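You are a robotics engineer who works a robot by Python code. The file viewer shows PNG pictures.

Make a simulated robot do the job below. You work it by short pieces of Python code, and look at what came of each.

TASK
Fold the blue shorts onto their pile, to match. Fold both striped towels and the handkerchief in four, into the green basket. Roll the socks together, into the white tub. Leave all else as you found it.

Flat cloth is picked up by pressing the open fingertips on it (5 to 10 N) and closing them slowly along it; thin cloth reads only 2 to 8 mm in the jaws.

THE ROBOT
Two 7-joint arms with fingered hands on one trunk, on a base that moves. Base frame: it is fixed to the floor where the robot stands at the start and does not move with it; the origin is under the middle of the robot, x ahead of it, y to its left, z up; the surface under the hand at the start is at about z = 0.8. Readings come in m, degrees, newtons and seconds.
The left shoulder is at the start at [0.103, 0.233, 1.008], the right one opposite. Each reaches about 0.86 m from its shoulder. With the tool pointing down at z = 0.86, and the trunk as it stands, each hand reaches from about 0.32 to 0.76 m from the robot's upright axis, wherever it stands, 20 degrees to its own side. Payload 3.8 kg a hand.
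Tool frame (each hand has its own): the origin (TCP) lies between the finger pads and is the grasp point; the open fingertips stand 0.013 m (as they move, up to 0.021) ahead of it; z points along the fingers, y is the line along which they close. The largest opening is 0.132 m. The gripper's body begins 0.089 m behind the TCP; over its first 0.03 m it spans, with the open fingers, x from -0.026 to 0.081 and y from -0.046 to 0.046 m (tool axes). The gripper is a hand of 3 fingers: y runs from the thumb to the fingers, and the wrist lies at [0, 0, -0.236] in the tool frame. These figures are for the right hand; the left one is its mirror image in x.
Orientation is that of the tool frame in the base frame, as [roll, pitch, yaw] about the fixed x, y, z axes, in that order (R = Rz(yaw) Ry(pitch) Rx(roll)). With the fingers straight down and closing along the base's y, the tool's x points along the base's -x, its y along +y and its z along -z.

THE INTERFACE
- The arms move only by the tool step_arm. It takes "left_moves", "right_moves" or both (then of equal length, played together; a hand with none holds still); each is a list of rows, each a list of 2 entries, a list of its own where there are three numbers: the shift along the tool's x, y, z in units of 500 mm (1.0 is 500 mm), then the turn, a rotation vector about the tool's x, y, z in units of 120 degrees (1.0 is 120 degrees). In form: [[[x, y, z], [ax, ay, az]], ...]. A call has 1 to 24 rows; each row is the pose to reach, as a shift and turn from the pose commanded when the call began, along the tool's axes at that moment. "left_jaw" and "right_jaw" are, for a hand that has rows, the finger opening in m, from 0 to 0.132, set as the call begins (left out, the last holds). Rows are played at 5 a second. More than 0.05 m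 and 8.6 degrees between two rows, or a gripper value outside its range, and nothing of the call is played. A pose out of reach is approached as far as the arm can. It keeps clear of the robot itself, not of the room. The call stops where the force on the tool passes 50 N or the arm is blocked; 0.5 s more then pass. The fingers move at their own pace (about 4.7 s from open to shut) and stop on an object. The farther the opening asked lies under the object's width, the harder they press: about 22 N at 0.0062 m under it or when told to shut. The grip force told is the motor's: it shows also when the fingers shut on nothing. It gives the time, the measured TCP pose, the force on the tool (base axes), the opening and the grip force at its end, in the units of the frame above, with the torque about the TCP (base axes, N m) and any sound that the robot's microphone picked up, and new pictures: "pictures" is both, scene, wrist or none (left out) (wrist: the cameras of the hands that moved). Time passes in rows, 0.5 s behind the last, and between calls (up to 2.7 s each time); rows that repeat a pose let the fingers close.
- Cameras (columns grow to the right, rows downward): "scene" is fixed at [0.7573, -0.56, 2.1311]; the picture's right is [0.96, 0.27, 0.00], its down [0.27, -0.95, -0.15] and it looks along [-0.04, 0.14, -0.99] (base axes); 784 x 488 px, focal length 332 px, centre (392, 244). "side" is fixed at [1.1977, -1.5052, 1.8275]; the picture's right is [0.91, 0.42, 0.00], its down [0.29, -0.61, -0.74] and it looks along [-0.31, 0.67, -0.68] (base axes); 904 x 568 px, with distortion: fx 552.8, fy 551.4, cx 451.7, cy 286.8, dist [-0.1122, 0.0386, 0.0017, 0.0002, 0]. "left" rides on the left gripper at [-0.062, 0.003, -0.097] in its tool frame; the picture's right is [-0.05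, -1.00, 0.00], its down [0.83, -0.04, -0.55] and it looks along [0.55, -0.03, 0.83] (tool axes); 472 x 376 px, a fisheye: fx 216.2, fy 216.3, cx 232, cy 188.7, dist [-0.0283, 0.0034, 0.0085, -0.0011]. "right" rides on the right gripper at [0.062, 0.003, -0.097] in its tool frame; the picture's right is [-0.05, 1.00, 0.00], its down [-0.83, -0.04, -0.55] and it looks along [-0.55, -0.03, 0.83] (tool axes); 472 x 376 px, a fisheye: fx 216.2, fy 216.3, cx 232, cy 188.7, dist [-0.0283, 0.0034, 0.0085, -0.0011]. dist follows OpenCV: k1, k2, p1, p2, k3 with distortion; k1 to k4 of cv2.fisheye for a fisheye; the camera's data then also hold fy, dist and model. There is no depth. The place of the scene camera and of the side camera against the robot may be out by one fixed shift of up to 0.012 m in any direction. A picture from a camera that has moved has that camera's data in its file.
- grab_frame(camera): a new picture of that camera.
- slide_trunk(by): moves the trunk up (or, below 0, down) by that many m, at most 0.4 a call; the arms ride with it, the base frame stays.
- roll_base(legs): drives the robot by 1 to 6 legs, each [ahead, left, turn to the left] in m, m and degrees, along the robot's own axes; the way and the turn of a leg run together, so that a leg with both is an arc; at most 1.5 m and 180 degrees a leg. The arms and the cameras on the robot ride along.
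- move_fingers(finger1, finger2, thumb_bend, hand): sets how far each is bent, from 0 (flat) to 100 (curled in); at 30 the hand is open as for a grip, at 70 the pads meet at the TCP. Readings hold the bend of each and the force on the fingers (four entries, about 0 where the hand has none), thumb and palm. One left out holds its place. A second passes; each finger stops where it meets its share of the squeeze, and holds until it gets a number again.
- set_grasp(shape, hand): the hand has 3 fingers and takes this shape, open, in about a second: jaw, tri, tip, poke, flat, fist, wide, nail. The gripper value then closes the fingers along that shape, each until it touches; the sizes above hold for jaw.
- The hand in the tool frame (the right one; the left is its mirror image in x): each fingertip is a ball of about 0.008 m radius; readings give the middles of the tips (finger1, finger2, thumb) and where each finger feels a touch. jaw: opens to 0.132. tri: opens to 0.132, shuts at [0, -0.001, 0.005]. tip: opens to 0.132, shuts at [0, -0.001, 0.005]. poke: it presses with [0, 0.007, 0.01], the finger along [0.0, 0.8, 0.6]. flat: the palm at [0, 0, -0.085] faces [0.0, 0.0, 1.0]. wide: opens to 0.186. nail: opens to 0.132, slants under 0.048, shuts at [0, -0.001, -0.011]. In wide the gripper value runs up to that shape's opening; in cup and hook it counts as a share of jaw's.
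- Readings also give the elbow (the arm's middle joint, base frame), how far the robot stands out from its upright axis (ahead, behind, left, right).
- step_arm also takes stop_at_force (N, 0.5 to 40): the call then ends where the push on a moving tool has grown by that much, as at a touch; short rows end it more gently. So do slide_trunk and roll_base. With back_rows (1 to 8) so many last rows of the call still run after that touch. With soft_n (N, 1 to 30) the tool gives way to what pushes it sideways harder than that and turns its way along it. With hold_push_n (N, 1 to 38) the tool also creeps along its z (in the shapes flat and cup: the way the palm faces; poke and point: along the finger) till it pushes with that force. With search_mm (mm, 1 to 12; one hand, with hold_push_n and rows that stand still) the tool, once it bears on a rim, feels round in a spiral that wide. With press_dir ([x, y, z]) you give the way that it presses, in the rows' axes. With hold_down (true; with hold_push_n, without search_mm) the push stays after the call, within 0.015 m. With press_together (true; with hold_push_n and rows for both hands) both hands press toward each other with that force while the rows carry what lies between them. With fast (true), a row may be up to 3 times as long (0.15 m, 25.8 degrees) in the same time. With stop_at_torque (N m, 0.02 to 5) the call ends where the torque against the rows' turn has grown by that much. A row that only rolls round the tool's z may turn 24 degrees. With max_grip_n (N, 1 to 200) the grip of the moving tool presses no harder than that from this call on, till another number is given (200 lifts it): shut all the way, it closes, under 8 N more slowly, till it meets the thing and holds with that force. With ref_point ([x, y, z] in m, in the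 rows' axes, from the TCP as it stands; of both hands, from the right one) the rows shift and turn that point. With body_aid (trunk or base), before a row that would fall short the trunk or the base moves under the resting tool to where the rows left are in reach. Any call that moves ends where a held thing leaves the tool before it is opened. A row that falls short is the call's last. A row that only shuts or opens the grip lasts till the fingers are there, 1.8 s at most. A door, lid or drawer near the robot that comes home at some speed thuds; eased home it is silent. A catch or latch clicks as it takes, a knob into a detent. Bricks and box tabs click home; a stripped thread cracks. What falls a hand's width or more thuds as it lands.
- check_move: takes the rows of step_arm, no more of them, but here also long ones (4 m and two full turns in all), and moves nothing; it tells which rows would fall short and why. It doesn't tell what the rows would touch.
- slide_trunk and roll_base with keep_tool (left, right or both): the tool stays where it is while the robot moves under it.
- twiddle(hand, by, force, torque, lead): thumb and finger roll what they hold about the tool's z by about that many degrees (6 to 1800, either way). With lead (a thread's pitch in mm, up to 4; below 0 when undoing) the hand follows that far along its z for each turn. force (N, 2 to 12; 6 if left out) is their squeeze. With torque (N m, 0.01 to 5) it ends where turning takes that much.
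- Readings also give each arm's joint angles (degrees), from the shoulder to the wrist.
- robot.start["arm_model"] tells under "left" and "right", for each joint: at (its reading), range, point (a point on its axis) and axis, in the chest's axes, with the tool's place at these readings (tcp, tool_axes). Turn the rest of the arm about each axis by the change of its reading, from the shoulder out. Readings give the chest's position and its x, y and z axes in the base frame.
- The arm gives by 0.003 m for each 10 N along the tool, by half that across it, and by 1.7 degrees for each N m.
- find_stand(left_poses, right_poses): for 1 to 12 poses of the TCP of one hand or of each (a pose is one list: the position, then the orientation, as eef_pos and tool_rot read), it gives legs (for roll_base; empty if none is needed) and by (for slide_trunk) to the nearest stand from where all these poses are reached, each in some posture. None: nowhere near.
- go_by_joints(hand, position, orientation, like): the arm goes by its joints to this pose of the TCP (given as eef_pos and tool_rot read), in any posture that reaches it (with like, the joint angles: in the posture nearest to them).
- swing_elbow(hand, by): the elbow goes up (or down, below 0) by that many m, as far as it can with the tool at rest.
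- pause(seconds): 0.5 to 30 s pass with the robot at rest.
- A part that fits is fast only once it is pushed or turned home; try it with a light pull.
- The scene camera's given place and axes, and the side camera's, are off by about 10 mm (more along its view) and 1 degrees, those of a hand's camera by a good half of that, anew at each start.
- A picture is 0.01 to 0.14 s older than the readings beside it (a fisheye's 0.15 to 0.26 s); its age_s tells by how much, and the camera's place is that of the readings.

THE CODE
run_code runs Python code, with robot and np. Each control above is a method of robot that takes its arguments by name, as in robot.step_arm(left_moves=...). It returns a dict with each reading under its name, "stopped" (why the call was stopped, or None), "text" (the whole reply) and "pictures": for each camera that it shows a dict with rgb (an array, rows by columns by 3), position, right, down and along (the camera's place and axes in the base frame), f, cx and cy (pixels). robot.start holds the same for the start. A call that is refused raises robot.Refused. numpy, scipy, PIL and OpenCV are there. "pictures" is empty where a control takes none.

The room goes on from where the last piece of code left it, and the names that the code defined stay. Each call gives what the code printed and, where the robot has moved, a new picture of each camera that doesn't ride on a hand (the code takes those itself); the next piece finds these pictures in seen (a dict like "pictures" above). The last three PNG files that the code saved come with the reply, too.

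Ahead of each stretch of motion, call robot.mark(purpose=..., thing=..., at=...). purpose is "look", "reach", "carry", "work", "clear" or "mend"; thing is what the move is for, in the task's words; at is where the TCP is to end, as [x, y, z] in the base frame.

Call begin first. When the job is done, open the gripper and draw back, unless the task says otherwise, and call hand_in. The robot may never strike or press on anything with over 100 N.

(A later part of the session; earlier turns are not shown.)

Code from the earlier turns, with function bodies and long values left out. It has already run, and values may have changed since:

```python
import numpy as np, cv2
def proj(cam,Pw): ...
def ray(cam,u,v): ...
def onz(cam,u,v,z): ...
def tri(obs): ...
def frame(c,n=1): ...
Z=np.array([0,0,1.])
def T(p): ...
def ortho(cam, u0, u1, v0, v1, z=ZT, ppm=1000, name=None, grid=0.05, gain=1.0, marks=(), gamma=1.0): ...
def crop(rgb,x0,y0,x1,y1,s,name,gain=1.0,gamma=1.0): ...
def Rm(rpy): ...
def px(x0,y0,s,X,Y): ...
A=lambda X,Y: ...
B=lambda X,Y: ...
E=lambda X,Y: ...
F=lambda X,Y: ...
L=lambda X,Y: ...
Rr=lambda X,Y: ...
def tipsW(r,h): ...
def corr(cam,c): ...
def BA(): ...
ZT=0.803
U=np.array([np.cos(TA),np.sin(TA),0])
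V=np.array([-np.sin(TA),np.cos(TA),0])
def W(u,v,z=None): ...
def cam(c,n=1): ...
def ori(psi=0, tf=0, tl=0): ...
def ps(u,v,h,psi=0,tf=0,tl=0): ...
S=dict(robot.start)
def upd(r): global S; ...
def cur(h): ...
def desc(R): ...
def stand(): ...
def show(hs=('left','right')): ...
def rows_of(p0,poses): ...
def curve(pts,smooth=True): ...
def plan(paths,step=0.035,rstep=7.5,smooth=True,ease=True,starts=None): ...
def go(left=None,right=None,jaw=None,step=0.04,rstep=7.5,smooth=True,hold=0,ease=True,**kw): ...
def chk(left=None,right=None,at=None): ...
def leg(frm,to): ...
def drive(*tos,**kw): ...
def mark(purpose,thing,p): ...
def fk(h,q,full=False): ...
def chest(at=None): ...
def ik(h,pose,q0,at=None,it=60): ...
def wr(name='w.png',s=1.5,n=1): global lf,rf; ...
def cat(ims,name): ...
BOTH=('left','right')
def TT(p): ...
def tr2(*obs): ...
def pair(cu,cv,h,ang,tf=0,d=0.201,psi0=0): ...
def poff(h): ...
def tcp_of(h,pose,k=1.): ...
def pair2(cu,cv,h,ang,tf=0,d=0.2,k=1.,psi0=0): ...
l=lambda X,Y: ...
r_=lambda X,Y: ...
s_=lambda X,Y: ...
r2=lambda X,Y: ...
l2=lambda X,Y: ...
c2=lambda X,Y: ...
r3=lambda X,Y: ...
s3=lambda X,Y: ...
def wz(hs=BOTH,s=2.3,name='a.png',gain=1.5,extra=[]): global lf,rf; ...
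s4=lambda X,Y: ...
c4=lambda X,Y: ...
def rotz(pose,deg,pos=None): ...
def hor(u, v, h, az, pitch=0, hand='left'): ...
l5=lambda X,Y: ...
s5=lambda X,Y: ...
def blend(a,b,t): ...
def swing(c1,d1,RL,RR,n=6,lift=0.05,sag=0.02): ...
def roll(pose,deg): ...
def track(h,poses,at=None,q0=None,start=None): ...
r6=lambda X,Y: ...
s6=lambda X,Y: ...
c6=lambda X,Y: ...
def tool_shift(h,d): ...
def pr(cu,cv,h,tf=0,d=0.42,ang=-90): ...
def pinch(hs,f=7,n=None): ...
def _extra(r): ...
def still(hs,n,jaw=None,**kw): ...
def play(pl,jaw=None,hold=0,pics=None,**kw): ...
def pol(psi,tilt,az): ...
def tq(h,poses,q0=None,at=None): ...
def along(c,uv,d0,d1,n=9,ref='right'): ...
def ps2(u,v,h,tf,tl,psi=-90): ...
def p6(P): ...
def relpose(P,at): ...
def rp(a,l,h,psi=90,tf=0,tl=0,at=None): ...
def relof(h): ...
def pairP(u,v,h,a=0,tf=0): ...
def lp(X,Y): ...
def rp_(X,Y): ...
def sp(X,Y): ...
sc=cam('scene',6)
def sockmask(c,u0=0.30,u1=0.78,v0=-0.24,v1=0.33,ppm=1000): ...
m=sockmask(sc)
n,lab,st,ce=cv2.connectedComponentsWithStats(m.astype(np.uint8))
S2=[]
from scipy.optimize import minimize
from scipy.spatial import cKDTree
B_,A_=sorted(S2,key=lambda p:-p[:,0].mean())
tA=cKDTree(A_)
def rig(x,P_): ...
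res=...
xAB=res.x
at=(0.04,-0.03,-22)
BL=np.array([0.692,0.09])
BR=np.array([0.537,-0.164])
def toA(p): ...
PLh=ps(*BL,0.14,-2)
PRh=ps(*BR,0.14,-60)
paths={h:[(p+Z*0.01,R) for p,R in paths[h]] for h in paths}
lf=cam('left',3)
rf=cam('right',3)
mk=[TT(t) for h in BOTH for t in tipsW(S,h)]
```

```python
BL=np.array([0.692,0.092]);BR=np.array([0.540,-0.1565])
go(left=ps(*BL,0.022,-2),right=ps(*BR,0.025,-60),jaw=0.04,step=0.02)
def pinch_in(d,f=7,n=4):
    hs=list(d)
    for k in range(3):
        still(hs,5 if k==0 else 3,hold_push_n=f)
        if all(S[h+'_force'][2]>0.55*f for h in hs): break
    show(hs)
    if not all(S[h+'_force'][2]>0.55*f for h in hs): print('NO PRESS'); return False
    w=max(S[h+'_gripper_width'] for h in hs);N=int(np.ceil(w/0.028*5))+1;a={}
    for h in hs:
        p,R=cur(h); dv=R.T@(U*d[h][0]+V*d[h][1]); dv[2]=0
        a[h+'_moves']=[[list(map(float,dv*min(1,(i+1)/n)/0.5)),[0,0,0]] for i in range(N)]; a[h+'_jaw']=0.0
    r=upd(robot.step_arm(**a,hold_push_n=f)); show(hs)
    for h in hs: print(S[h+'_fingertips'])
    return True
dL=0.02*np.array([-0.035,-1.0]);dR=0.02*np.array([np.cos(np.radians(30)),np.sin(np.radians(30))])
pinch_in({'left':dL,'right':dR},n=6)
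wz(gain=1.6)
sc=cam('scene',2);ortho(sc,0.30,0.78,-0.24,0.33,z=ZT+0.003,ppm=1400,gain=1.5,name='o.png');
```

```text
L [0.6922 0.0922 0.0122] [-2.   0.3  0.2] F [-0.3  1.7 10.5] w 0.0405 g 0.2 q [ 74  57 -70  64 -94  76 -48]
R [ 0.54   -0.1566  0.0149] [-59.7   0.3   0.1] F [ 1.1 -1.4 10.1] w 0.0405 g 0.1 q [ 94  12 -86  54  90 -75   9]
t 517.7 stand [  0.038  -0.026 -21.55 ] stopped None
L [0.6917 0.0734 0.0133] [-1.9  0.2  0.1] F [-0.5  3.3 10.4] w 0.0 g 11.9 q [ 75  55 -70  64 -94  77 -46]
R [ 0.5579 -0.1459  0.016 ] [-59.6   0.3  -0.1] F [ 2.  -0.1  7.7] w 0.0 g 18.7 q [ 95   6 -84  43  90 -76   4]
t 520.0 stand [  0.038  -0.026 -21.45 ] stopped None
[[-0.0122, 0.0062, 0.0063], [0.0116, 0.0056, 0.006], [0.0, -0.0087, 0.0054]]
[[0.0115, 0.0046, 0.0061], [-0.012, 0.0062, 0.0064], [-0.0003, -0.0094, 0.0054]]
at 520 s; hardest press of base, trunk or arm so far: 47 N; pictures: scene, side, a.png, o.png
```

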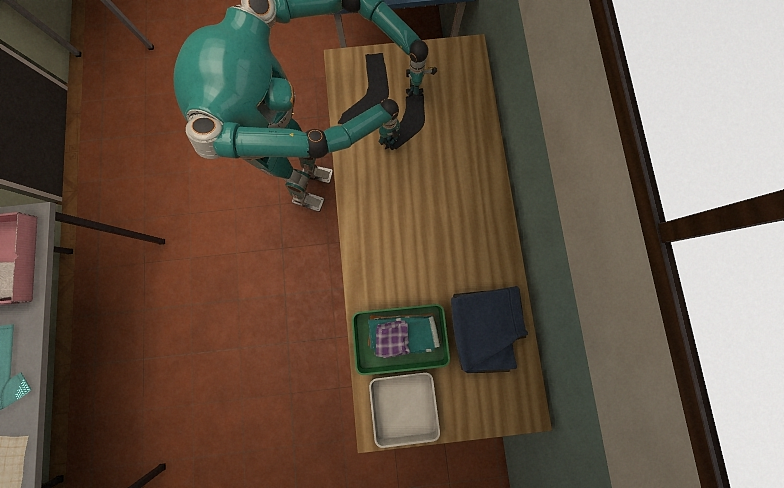

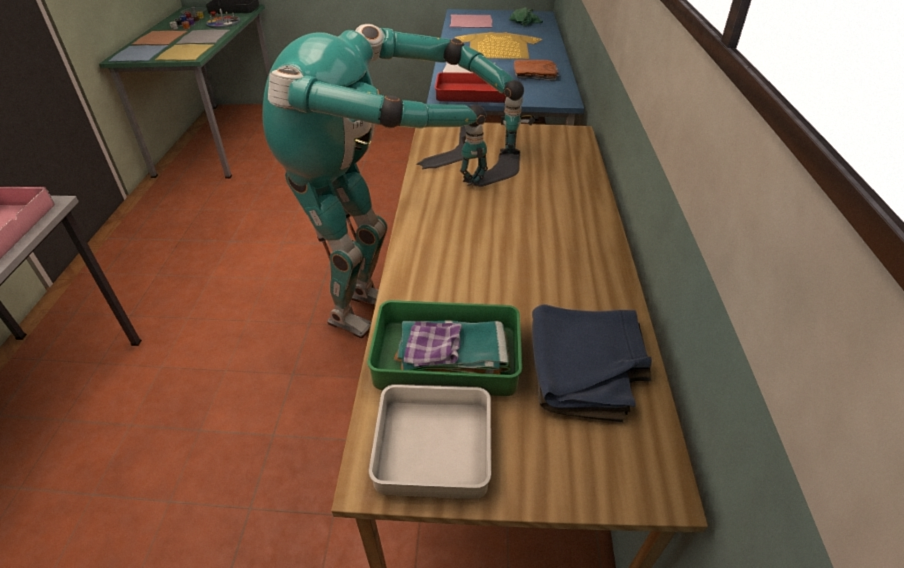

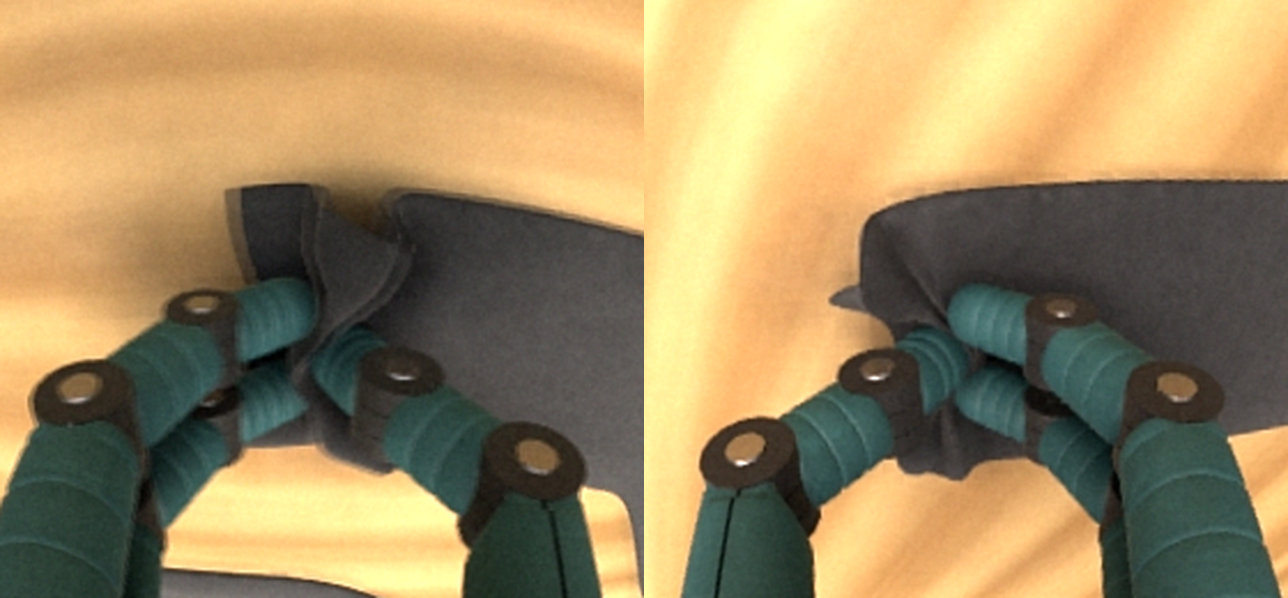

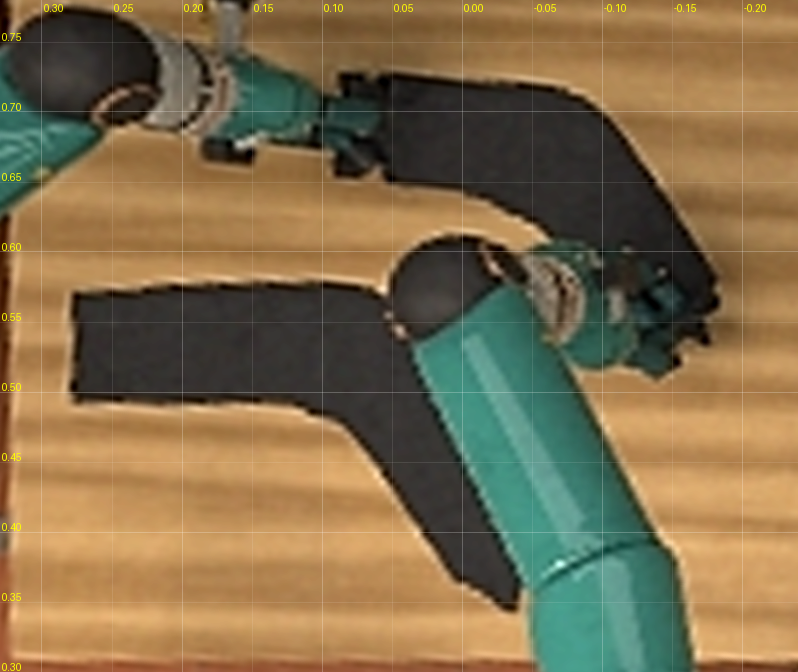

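```python
def toA(p): return rig(xAB,np.array([p]))[0]
pL=TT(cur('left')[0])[:2];pR=TT(cur('right')[0])[:2]
e=(pL-pR)/np.linalg.norm(pL-pR); tL=toA(pL)-0.002*e;tR=toA(pR)+0.002*e
e2=(tL-tR)/np.linalg.norm(tL-tR); nrm=np.array([e2[1],-e2[0]]);print(tL,tR,nrm)
Lp=[ps(*(pL-0.002*e-0.003*nrm),0.06,-2),ps(*(pL-0.002*e+0.25*(tL-pL)),0.12,-1)];Rp=[ps(*(pR+0.002*e-0.003*nrm),0.06,-60),ps(*(pR+0.002*e+0.25*(tR-pR)),0.12,-59)]
for d,h in ((0.10,0.105),(0.06,0.078),(0.025,0.048),(0.0,0.026)):
    Lp.append(ps(*(tL+d*nrm),h,2));Rp.append(ps(*(tR+d*nrm),h+0.002,-56))
track('right',Rp[:2])
mark('carry','socks',Rp[-1])
go(left=Lp,right=Rp,step=0.02)
show()
wz(gain=1.6)
sc=cam('scene',2);sd=cam('side',2)
cat([ortho(sc,0.30,0.78,-0.24,0.33,z=ZT+0.003,ppm=1400,gain=1.5),crop(sd['rgb'],405,105,535,205,5,'o.png',gain=1.5)],'o.png')
```

```text
[0.53415006 0.21632062] [ 0.41776239 -0.00819334] [ 0.88779812 -0.46023308]
r [ 0.556 -0.143  0.06 ] [-60.  -0.   0.] [ 98   9 -83  48  92 -80   7] el [ 0.3  -0.29  0.35] OK
r [ 0.524 -0.11   0.12 ] [-59.  -0.   0.] [103  13 -80  62  94 -84  17] el [ 0.3  -0.31  0.39] OK
L [0.5337 0.2146 0.0219] [ 2.2 -0.2 -0.3] F [-0.2  0.2  0.1] w 0.0 g 22.0 q [ 57  91 -68 112 -94  64 -30]
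R [ 0.4174 -0.0086  0.0244] [-56.1  -0.2  -0.1] F [ 0.7 -0.4  0.1] w 0.0 g 21.9 q [ 97   5 -87  79  85 -76  39]
t 524.5 stand [  0.038  -0.026 -21.55 ] stopped None
at 525 s; hardest press of base, trunk or arm so far: 47 N; pictures: scene, side, a.png, o.png
```

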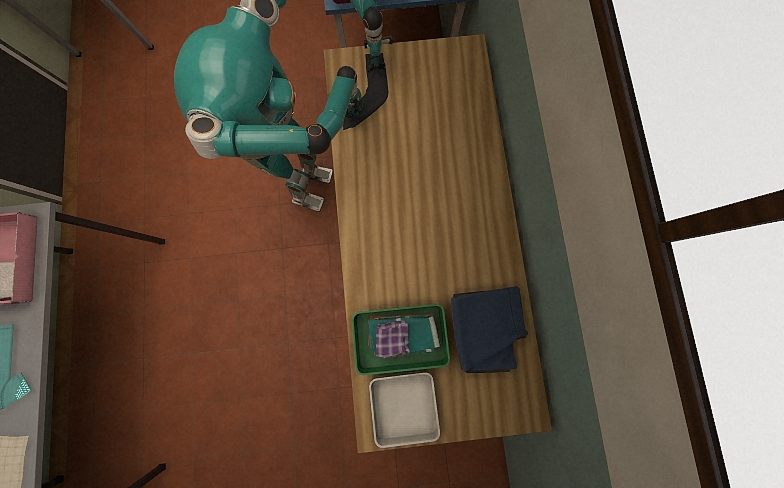

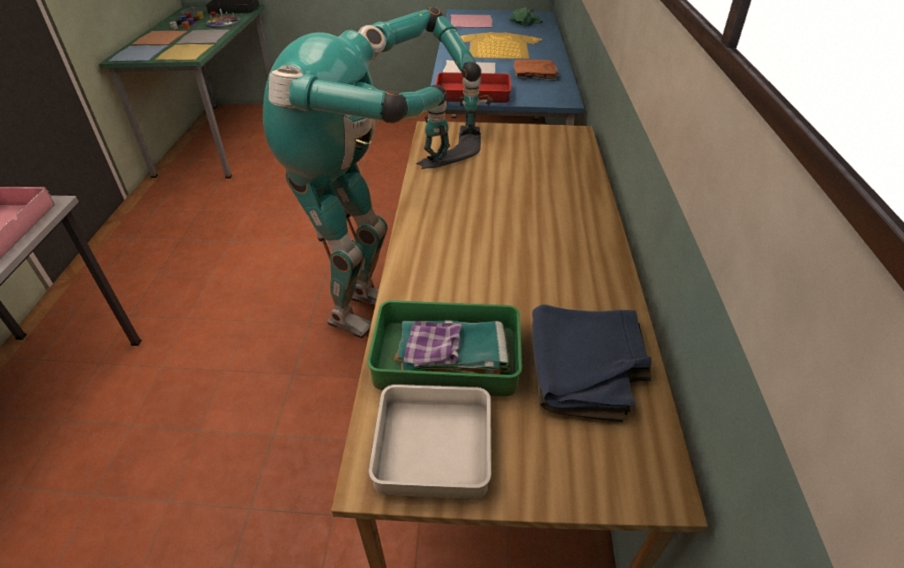

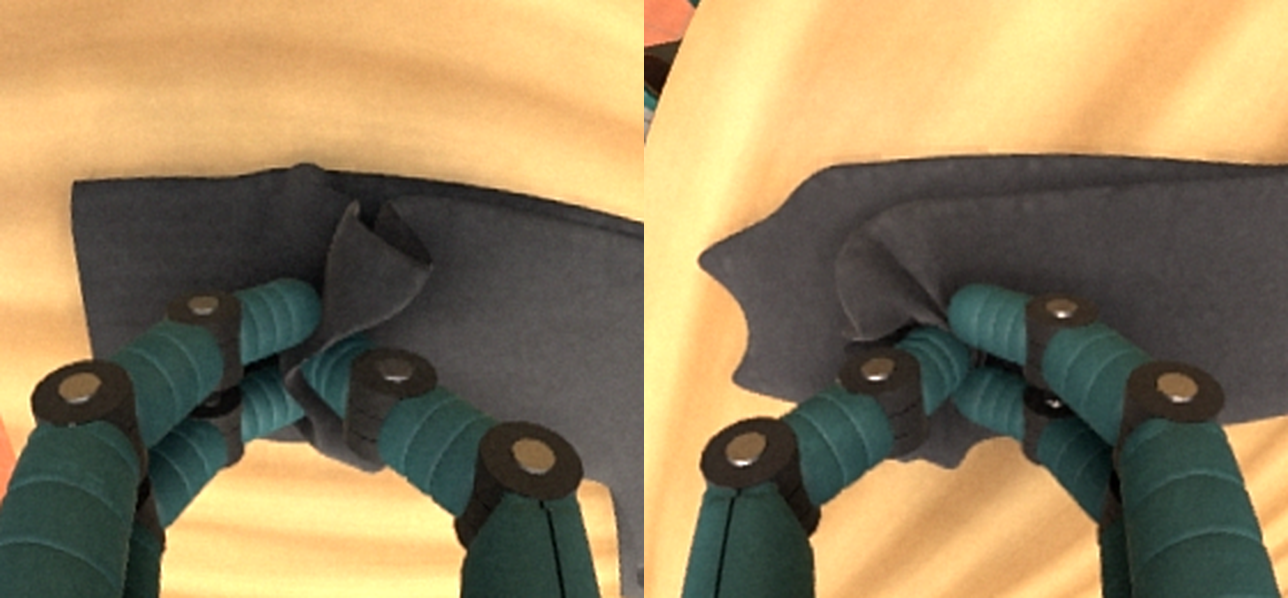

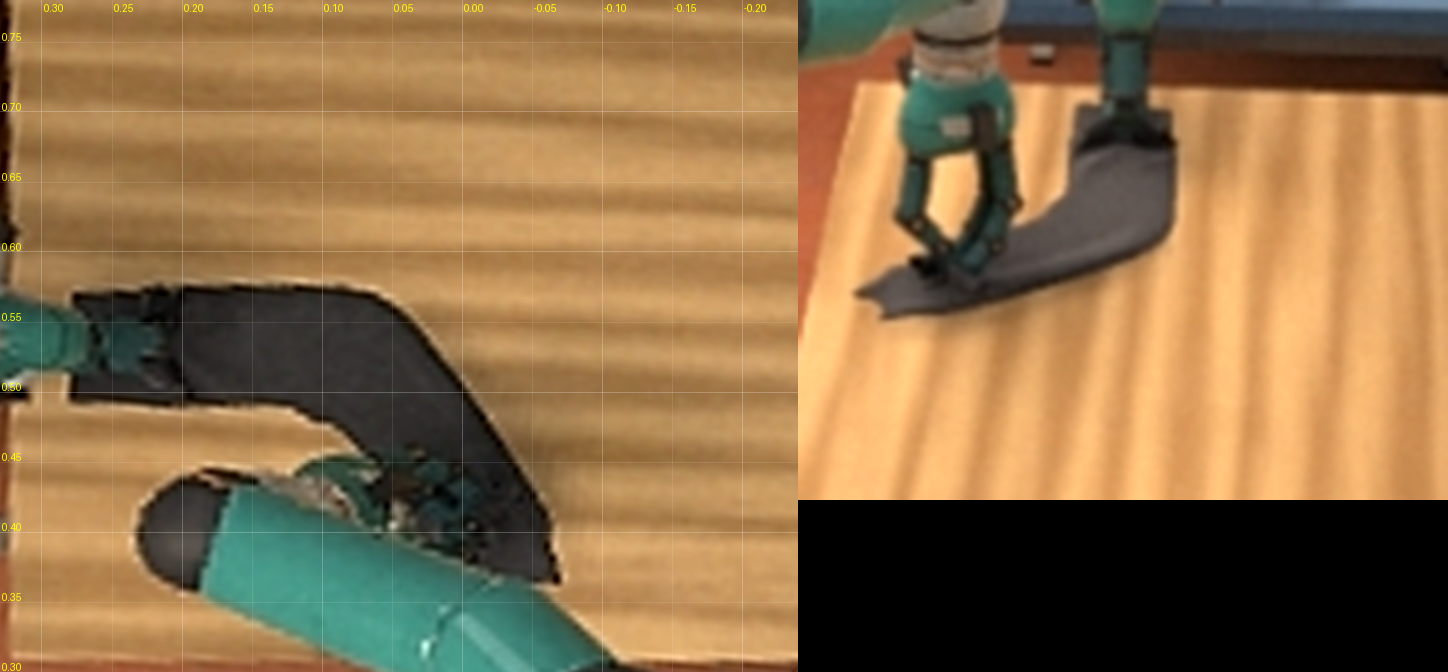

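```python
aR=np.array([np.cos(np.radians(214)),np.sin(np.radians(214))])
go(left=ps(tL[0],tL[1]+0.004,0.032,2,0,25),right=ps(*(tR+0.004*aR),0.034,*pol(-56,20,214)),step=0.01,rstep=7)
mark('clear','socks',ps(0.45,-0.25,0.12))
go(left=[ps(tL[0],tL[1]+0.024,0.034,2,0,25)],right=[ps(*(tR+0.024*aR),0.036,*pol(-56,20,214))],jaw=0.046,step=0.0035,ease=False)
wz(gain=1.6,name='w.png')
go(left=[ps(tL[0],tL[1]+0.024,0.07,0,0,15),ps(0.47,0.13,0.11,-30,0,3)],right=[ps(*(tR+0.024*aR),0.07,*pol(-56,12,214)),ps(0.47,-0.22,0.11,-40)],step=0.035)
show()
wr(name='a.png')
sc=cam('scene',2);sd=cam('side',2)
cat([ortho(sc,0.30,0.78,-0.24,0.33,z=ZT+0.003,ppm=1400,gain=1.5),crop(sd['rgb'],405,105,535,205,5,'o.png',gain=1.5)],'o.png')
```

```text
L [0.4695 0.13   0.1109] [-29.8  -0.1   2.8] F [-0.6  0.6 -0.5] w 0.0462 g 0.1 q [ 70  88 -64 129 -92  82 -39]
R [ 0.4707 -0.2207  0.1094] [-39.8  -0.    0.3] F [ 0.3 -0.4 -0.1] w 0.0469 g 0.1 q [ 97  35 -80  87  91 -82   0]
t 530.1 stand [  0.038  -0.026 -21.45 ] stopped None
at 530 s; hardest press of base, trunk or arm so far: 47 N; pictures: scene, side, w.png, a.png, o.png
```

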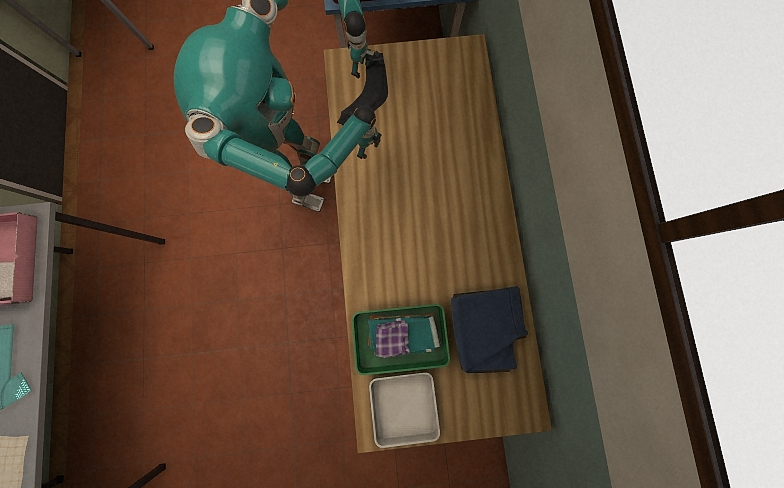

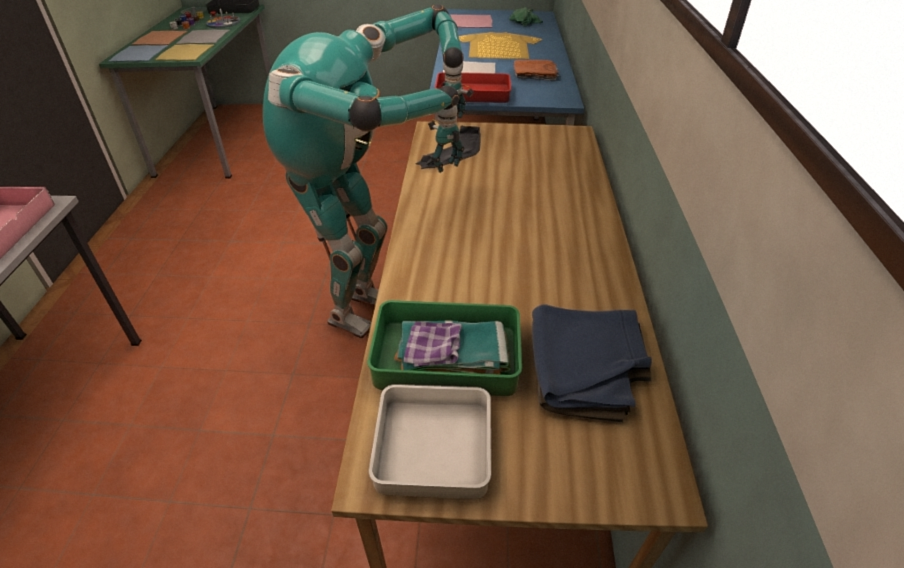

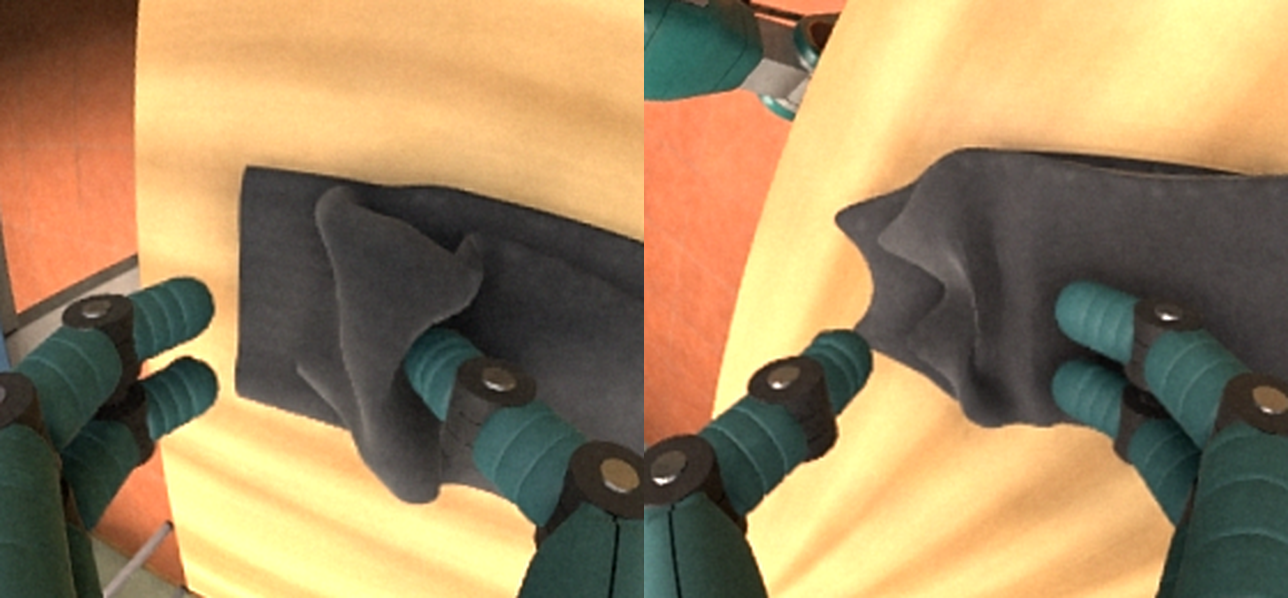

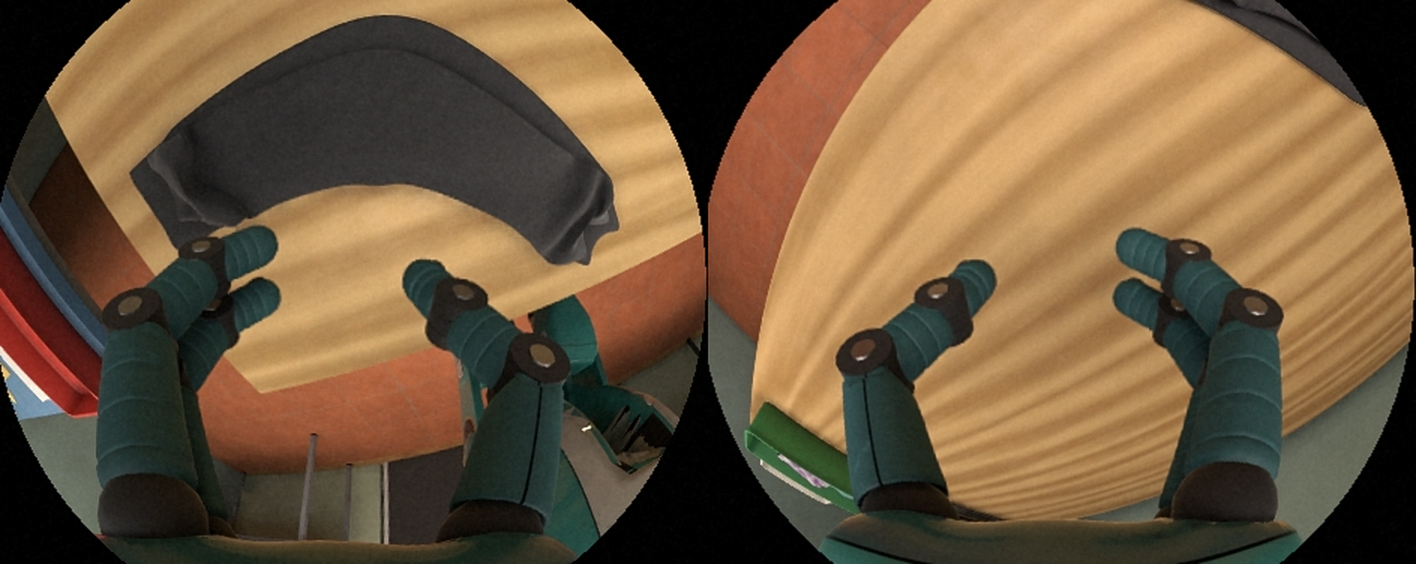

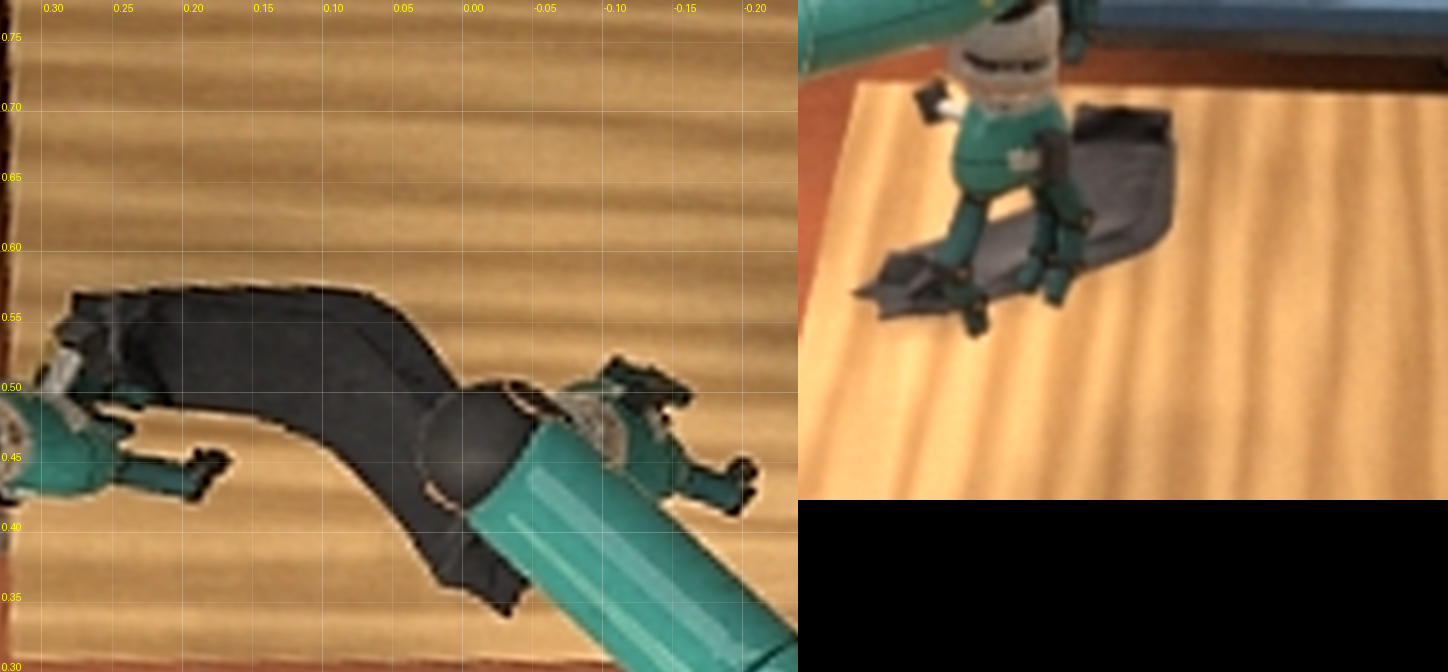

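```python
toe=np.array([0.366,-0.046]);az=35
def uv(a): return np.array([np.cos(np.radians(a)),np.sin(np.radians(a))])
P=ps(*(toe+0.012*uv(az)),0.055,az-90)
mark('reach','socks',ps(*(toe+0.012*uv(az)),0.014))
go(left=[ps(0.41,0.01,0.09,-48),P],jaw={'left':0.028},step=0.035)
show(['left'])
def look(h,c,r=0.09,z=0.006,gain=2.0,extra=[]):
    global lf,rf,sd
    f=cam(h,4); sd=cam('side',4)
    if h=='left': lf=f
    else: rf=f
    a=ortho(f,c[0]-r,c[0]+r,c[1]-r,c[1]+r,z=ZT+z,ppm=350/r,gain=gain,grid=0.025,marks=[TT(t) for t in tipsW(S,h)]+extra)
    b=crop(f['rgb'],92,50,372,290,2.9,'a.png',gain=gain)
    cat([a,b],'a.png')
look('left',toe+0.03*uv(az))
```

```text
L [ 0.3759 -0.0389  0.0547] [-55.    0.1  -0. ] F [-0.5  0.4 -0.5] w 0.0286 g 0.0 q [  76   53  -74  129 -105   86  -31]
t 531.8 stand [  0.038  -0.026 -21.45 ] stopped None
at 532 s; hardest press of base, trunk or arm so far: 47 N; pictures: scene, side, a.png
```

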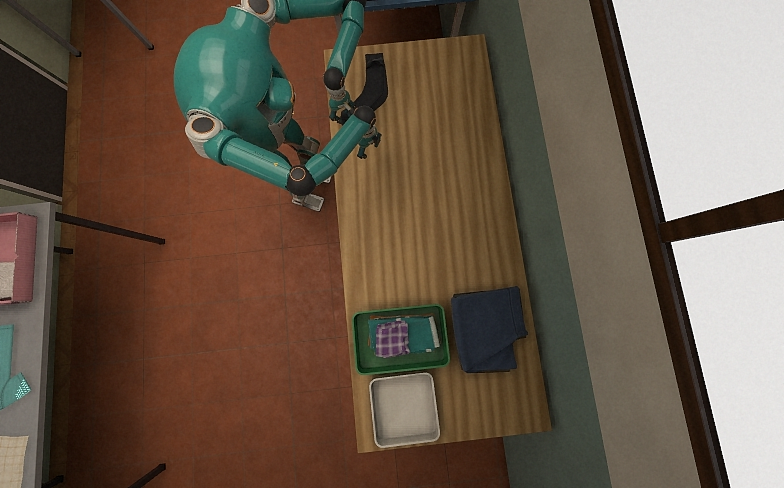

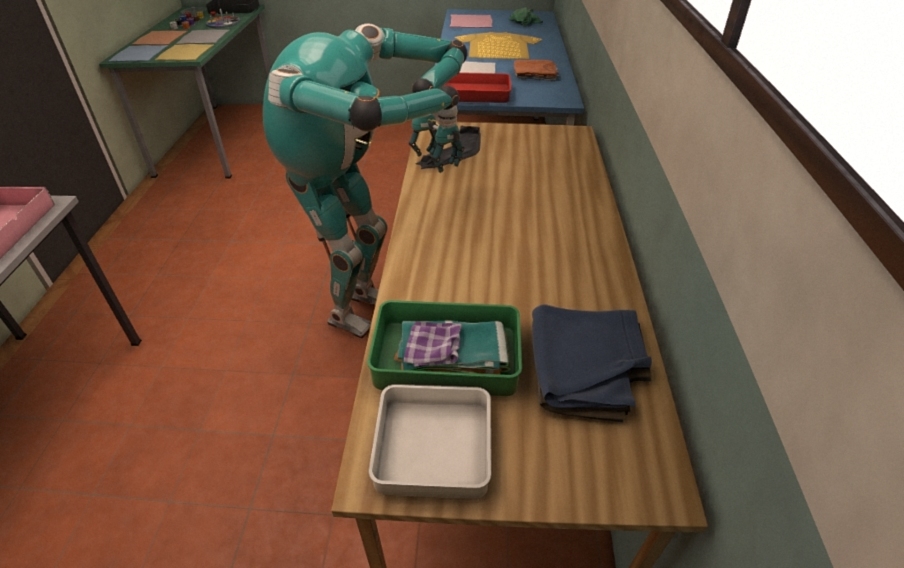

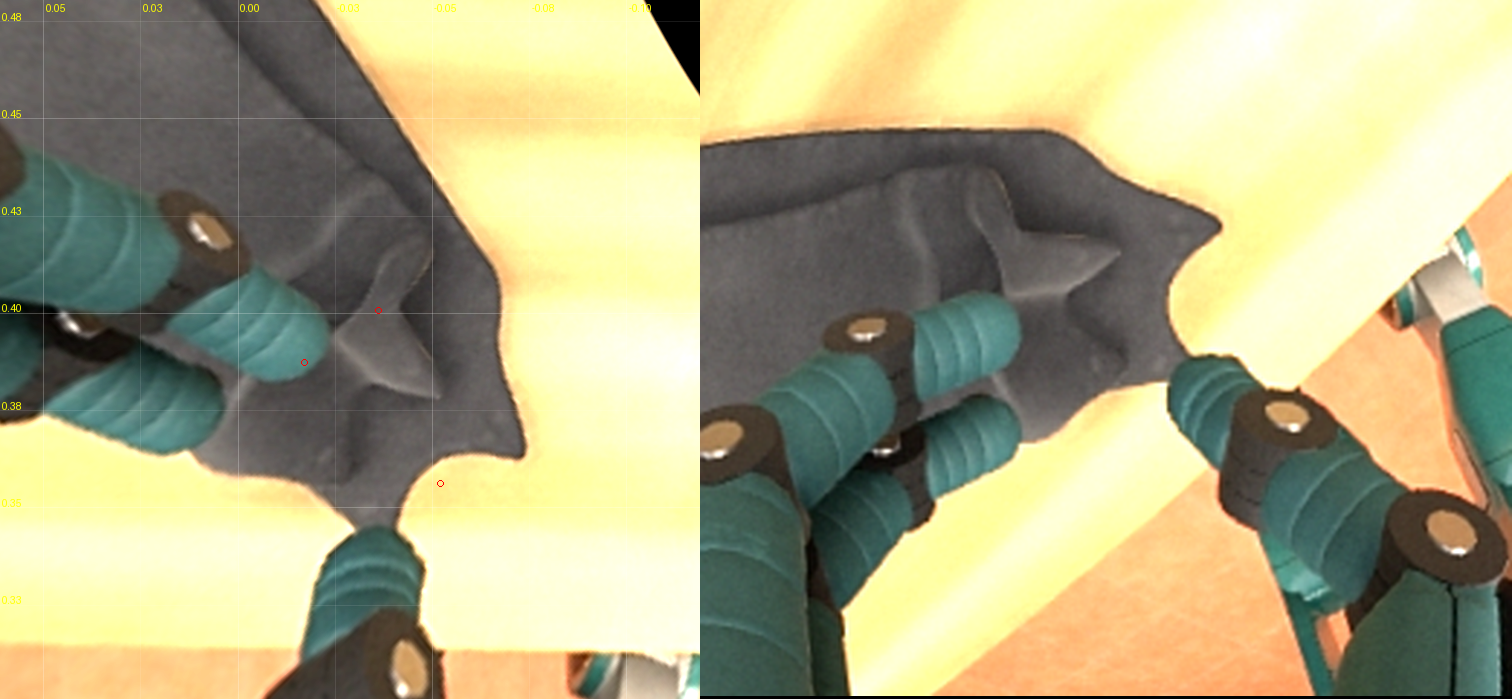

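```python
def along_pose(o,az,x,h,lean=0): return ps(*(np.array(o)+x*uv(az)),h,*pol(az-90,lean,az+180))
o=np.array([0.361,-0.048])+0.003*uv(az+90)
go(left=along_pose(o,az,0.026,0.023),jaw={'left':0.034},step=0.016)
pinch_in({'left':0.016*uv(az)},n=5)
still(['left'],2)
look('left',o+0.06*uv(az),gain=1.6)
import shutil; shutil.copy('a.png','w.png')
P=[along_pose(o,az,*w) for w in((0.055,0.031,10),(0.072,0.045,24),(0.09,0.044,36),(0.102,0.034,42))]
mark('work','socks',P[-1])
go(left=P,step=0.012,rstep=7)
show(['left']);print(S['left_fingertips'])
look('left',o+0.09*uv(az),gain=1.6)
```

```text
L [ 0.3813 -0.0311  0.0138] [-54.9   0.4   0. ] F [-0.4  1.9  7.7] w 0.0347 g 0.0 q [  72   52  -77  127 -112   83  -33]
t 534.1 stand [  0.038  -0.026 -21.45 ] stopped None
L [ 0.3946 -0.0219  0.0147] [-55.    0.2   0. ] F [0.8 1.4 6.1] w 0.0 g 21.5 q [  72   55  -77  126 -110   82  -36]
t 536.2 stand [  0.038  -0.026 -21.55 ] stopped None
[[-0.0116, 0.0064, 0.0052], [0.0121, 0.0057, 0.0063], [0.0004, -0.005, 0.005]]
L [0.4424 0.013  0.0323] [-55.2 -34.5 -24.1] F [-0.4  0.1  0.2] w 0.0 g 21.8 q [ 56  67 -61  97 -62  73 -93]
t 539.0 stand [  0.038  -0.026 -21.55 ] stopped None
[[-0.0118, -0.0001, 0.0032], [0.012, 0.0019, 0.0036], [-0.0003, 0.0017, 0.0013]]
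at 539 s; hardest press of base, trunk or arm so far: 47 N; pictures: scene, side, w.png, a.png
```

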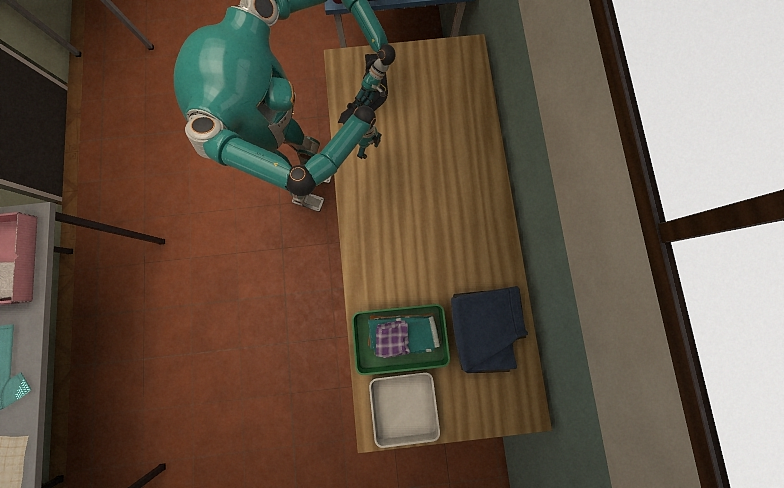

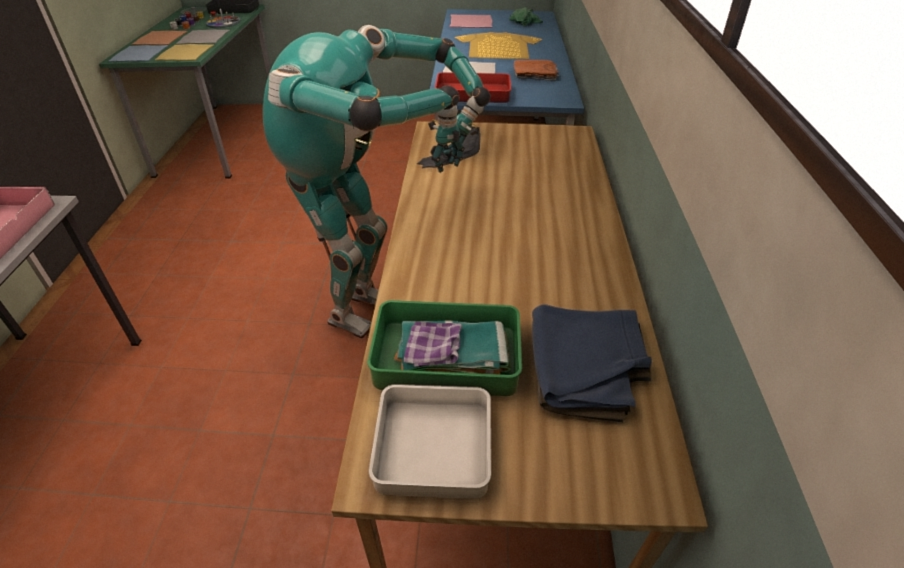

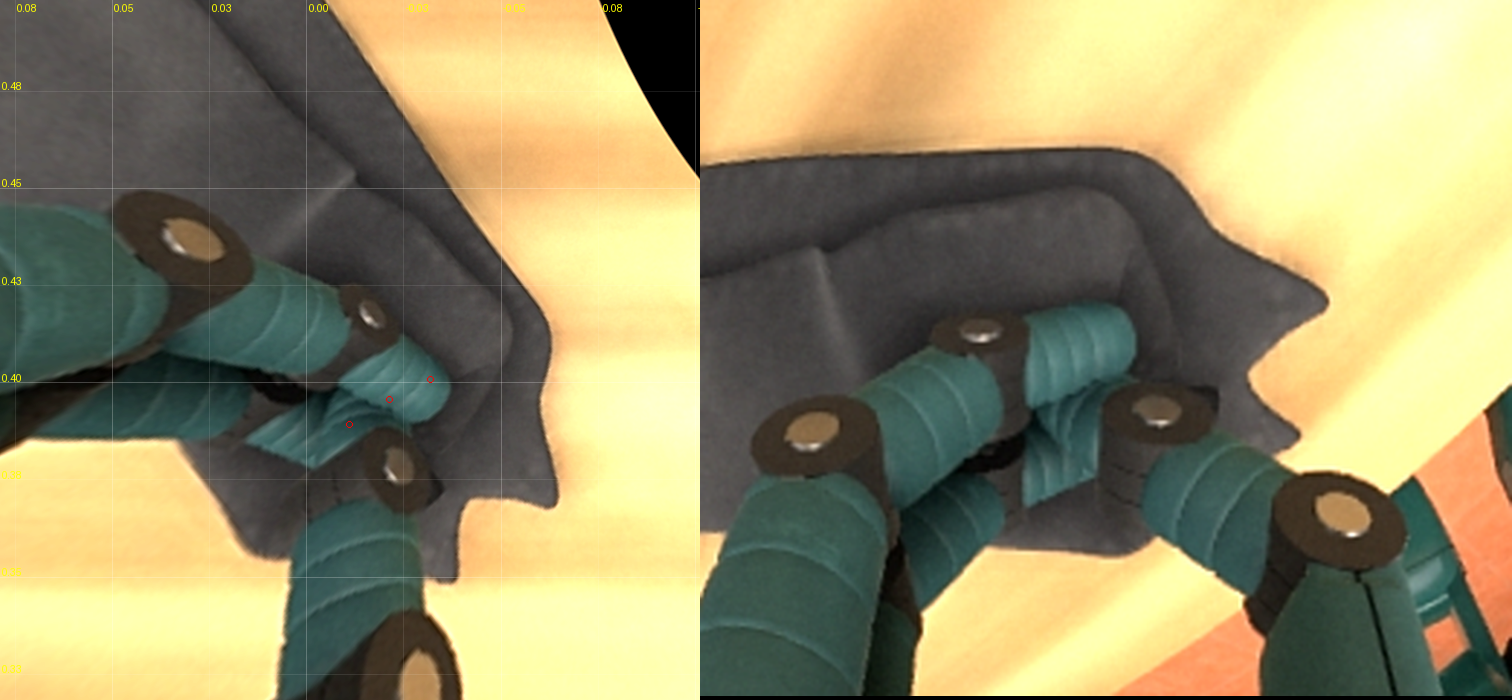

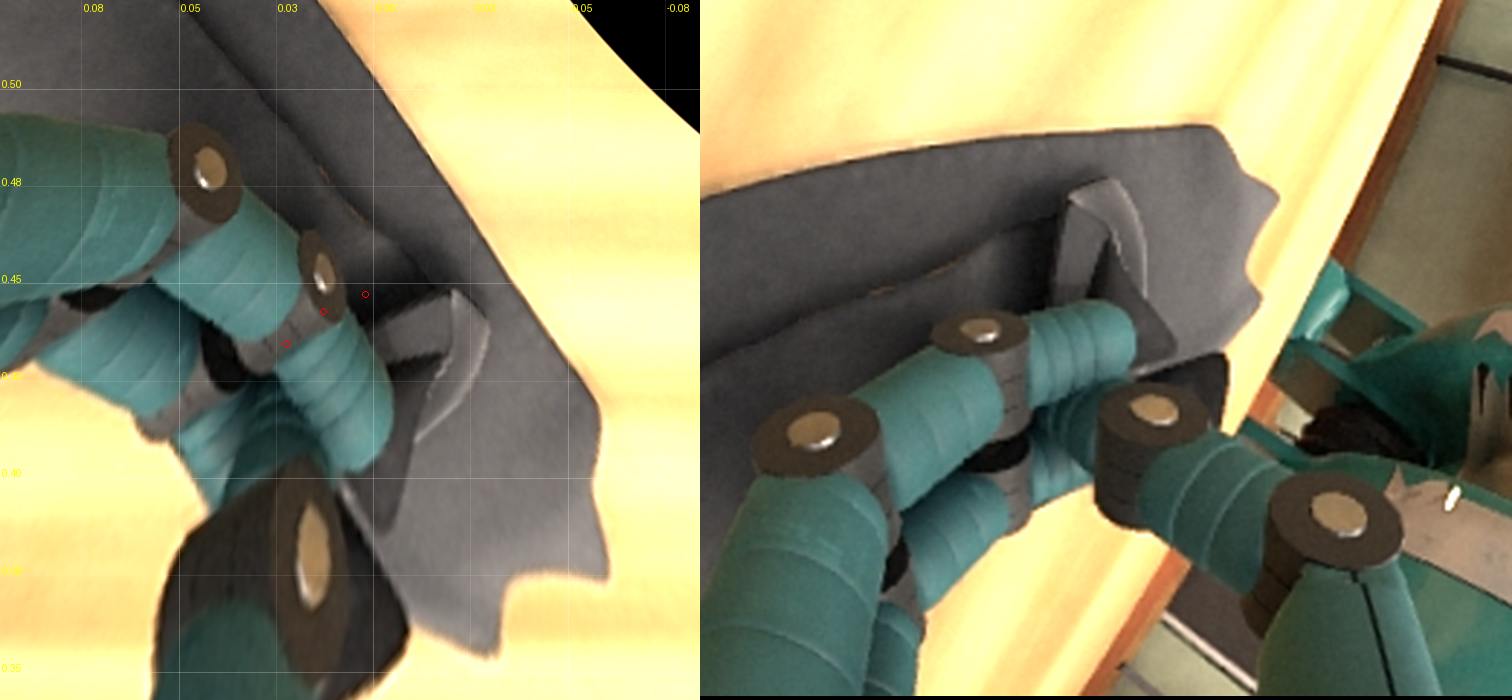

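```python
go(left=along_pose(o,az,0.108,0.031,42),step=0.01)
still(['left'],4,jaw=0.03)
P=[along_pose(o,az,*w) for w in((0.128,0.038,38),(0.12,0.07,20),(0.06,0.075,4),(0.03,0.055,0))]
mark('reach','socks',along_pose(o,az,0.03,0.014))
go(left=P,step=0.025,rstep=8,jaw={'left':0.044})
show(['left'])
look('left',o+0.06*uv(az),gain=1.6)
```

```text
L [ 0.3842 -0.0286  0.0555] [-54.7  -0.   -0.1] F [-0.4  0.5 -0.4] w 0.0435 g 0.1 q [  77   56  -74  130 -105   85  -32]
t 543.7 stand [  0.038  -0.026 -21.45 ] stopped None
at 544 s; hardest press of base, trunk or arm so far: 47 N; pictures: scene, side, a.png
```

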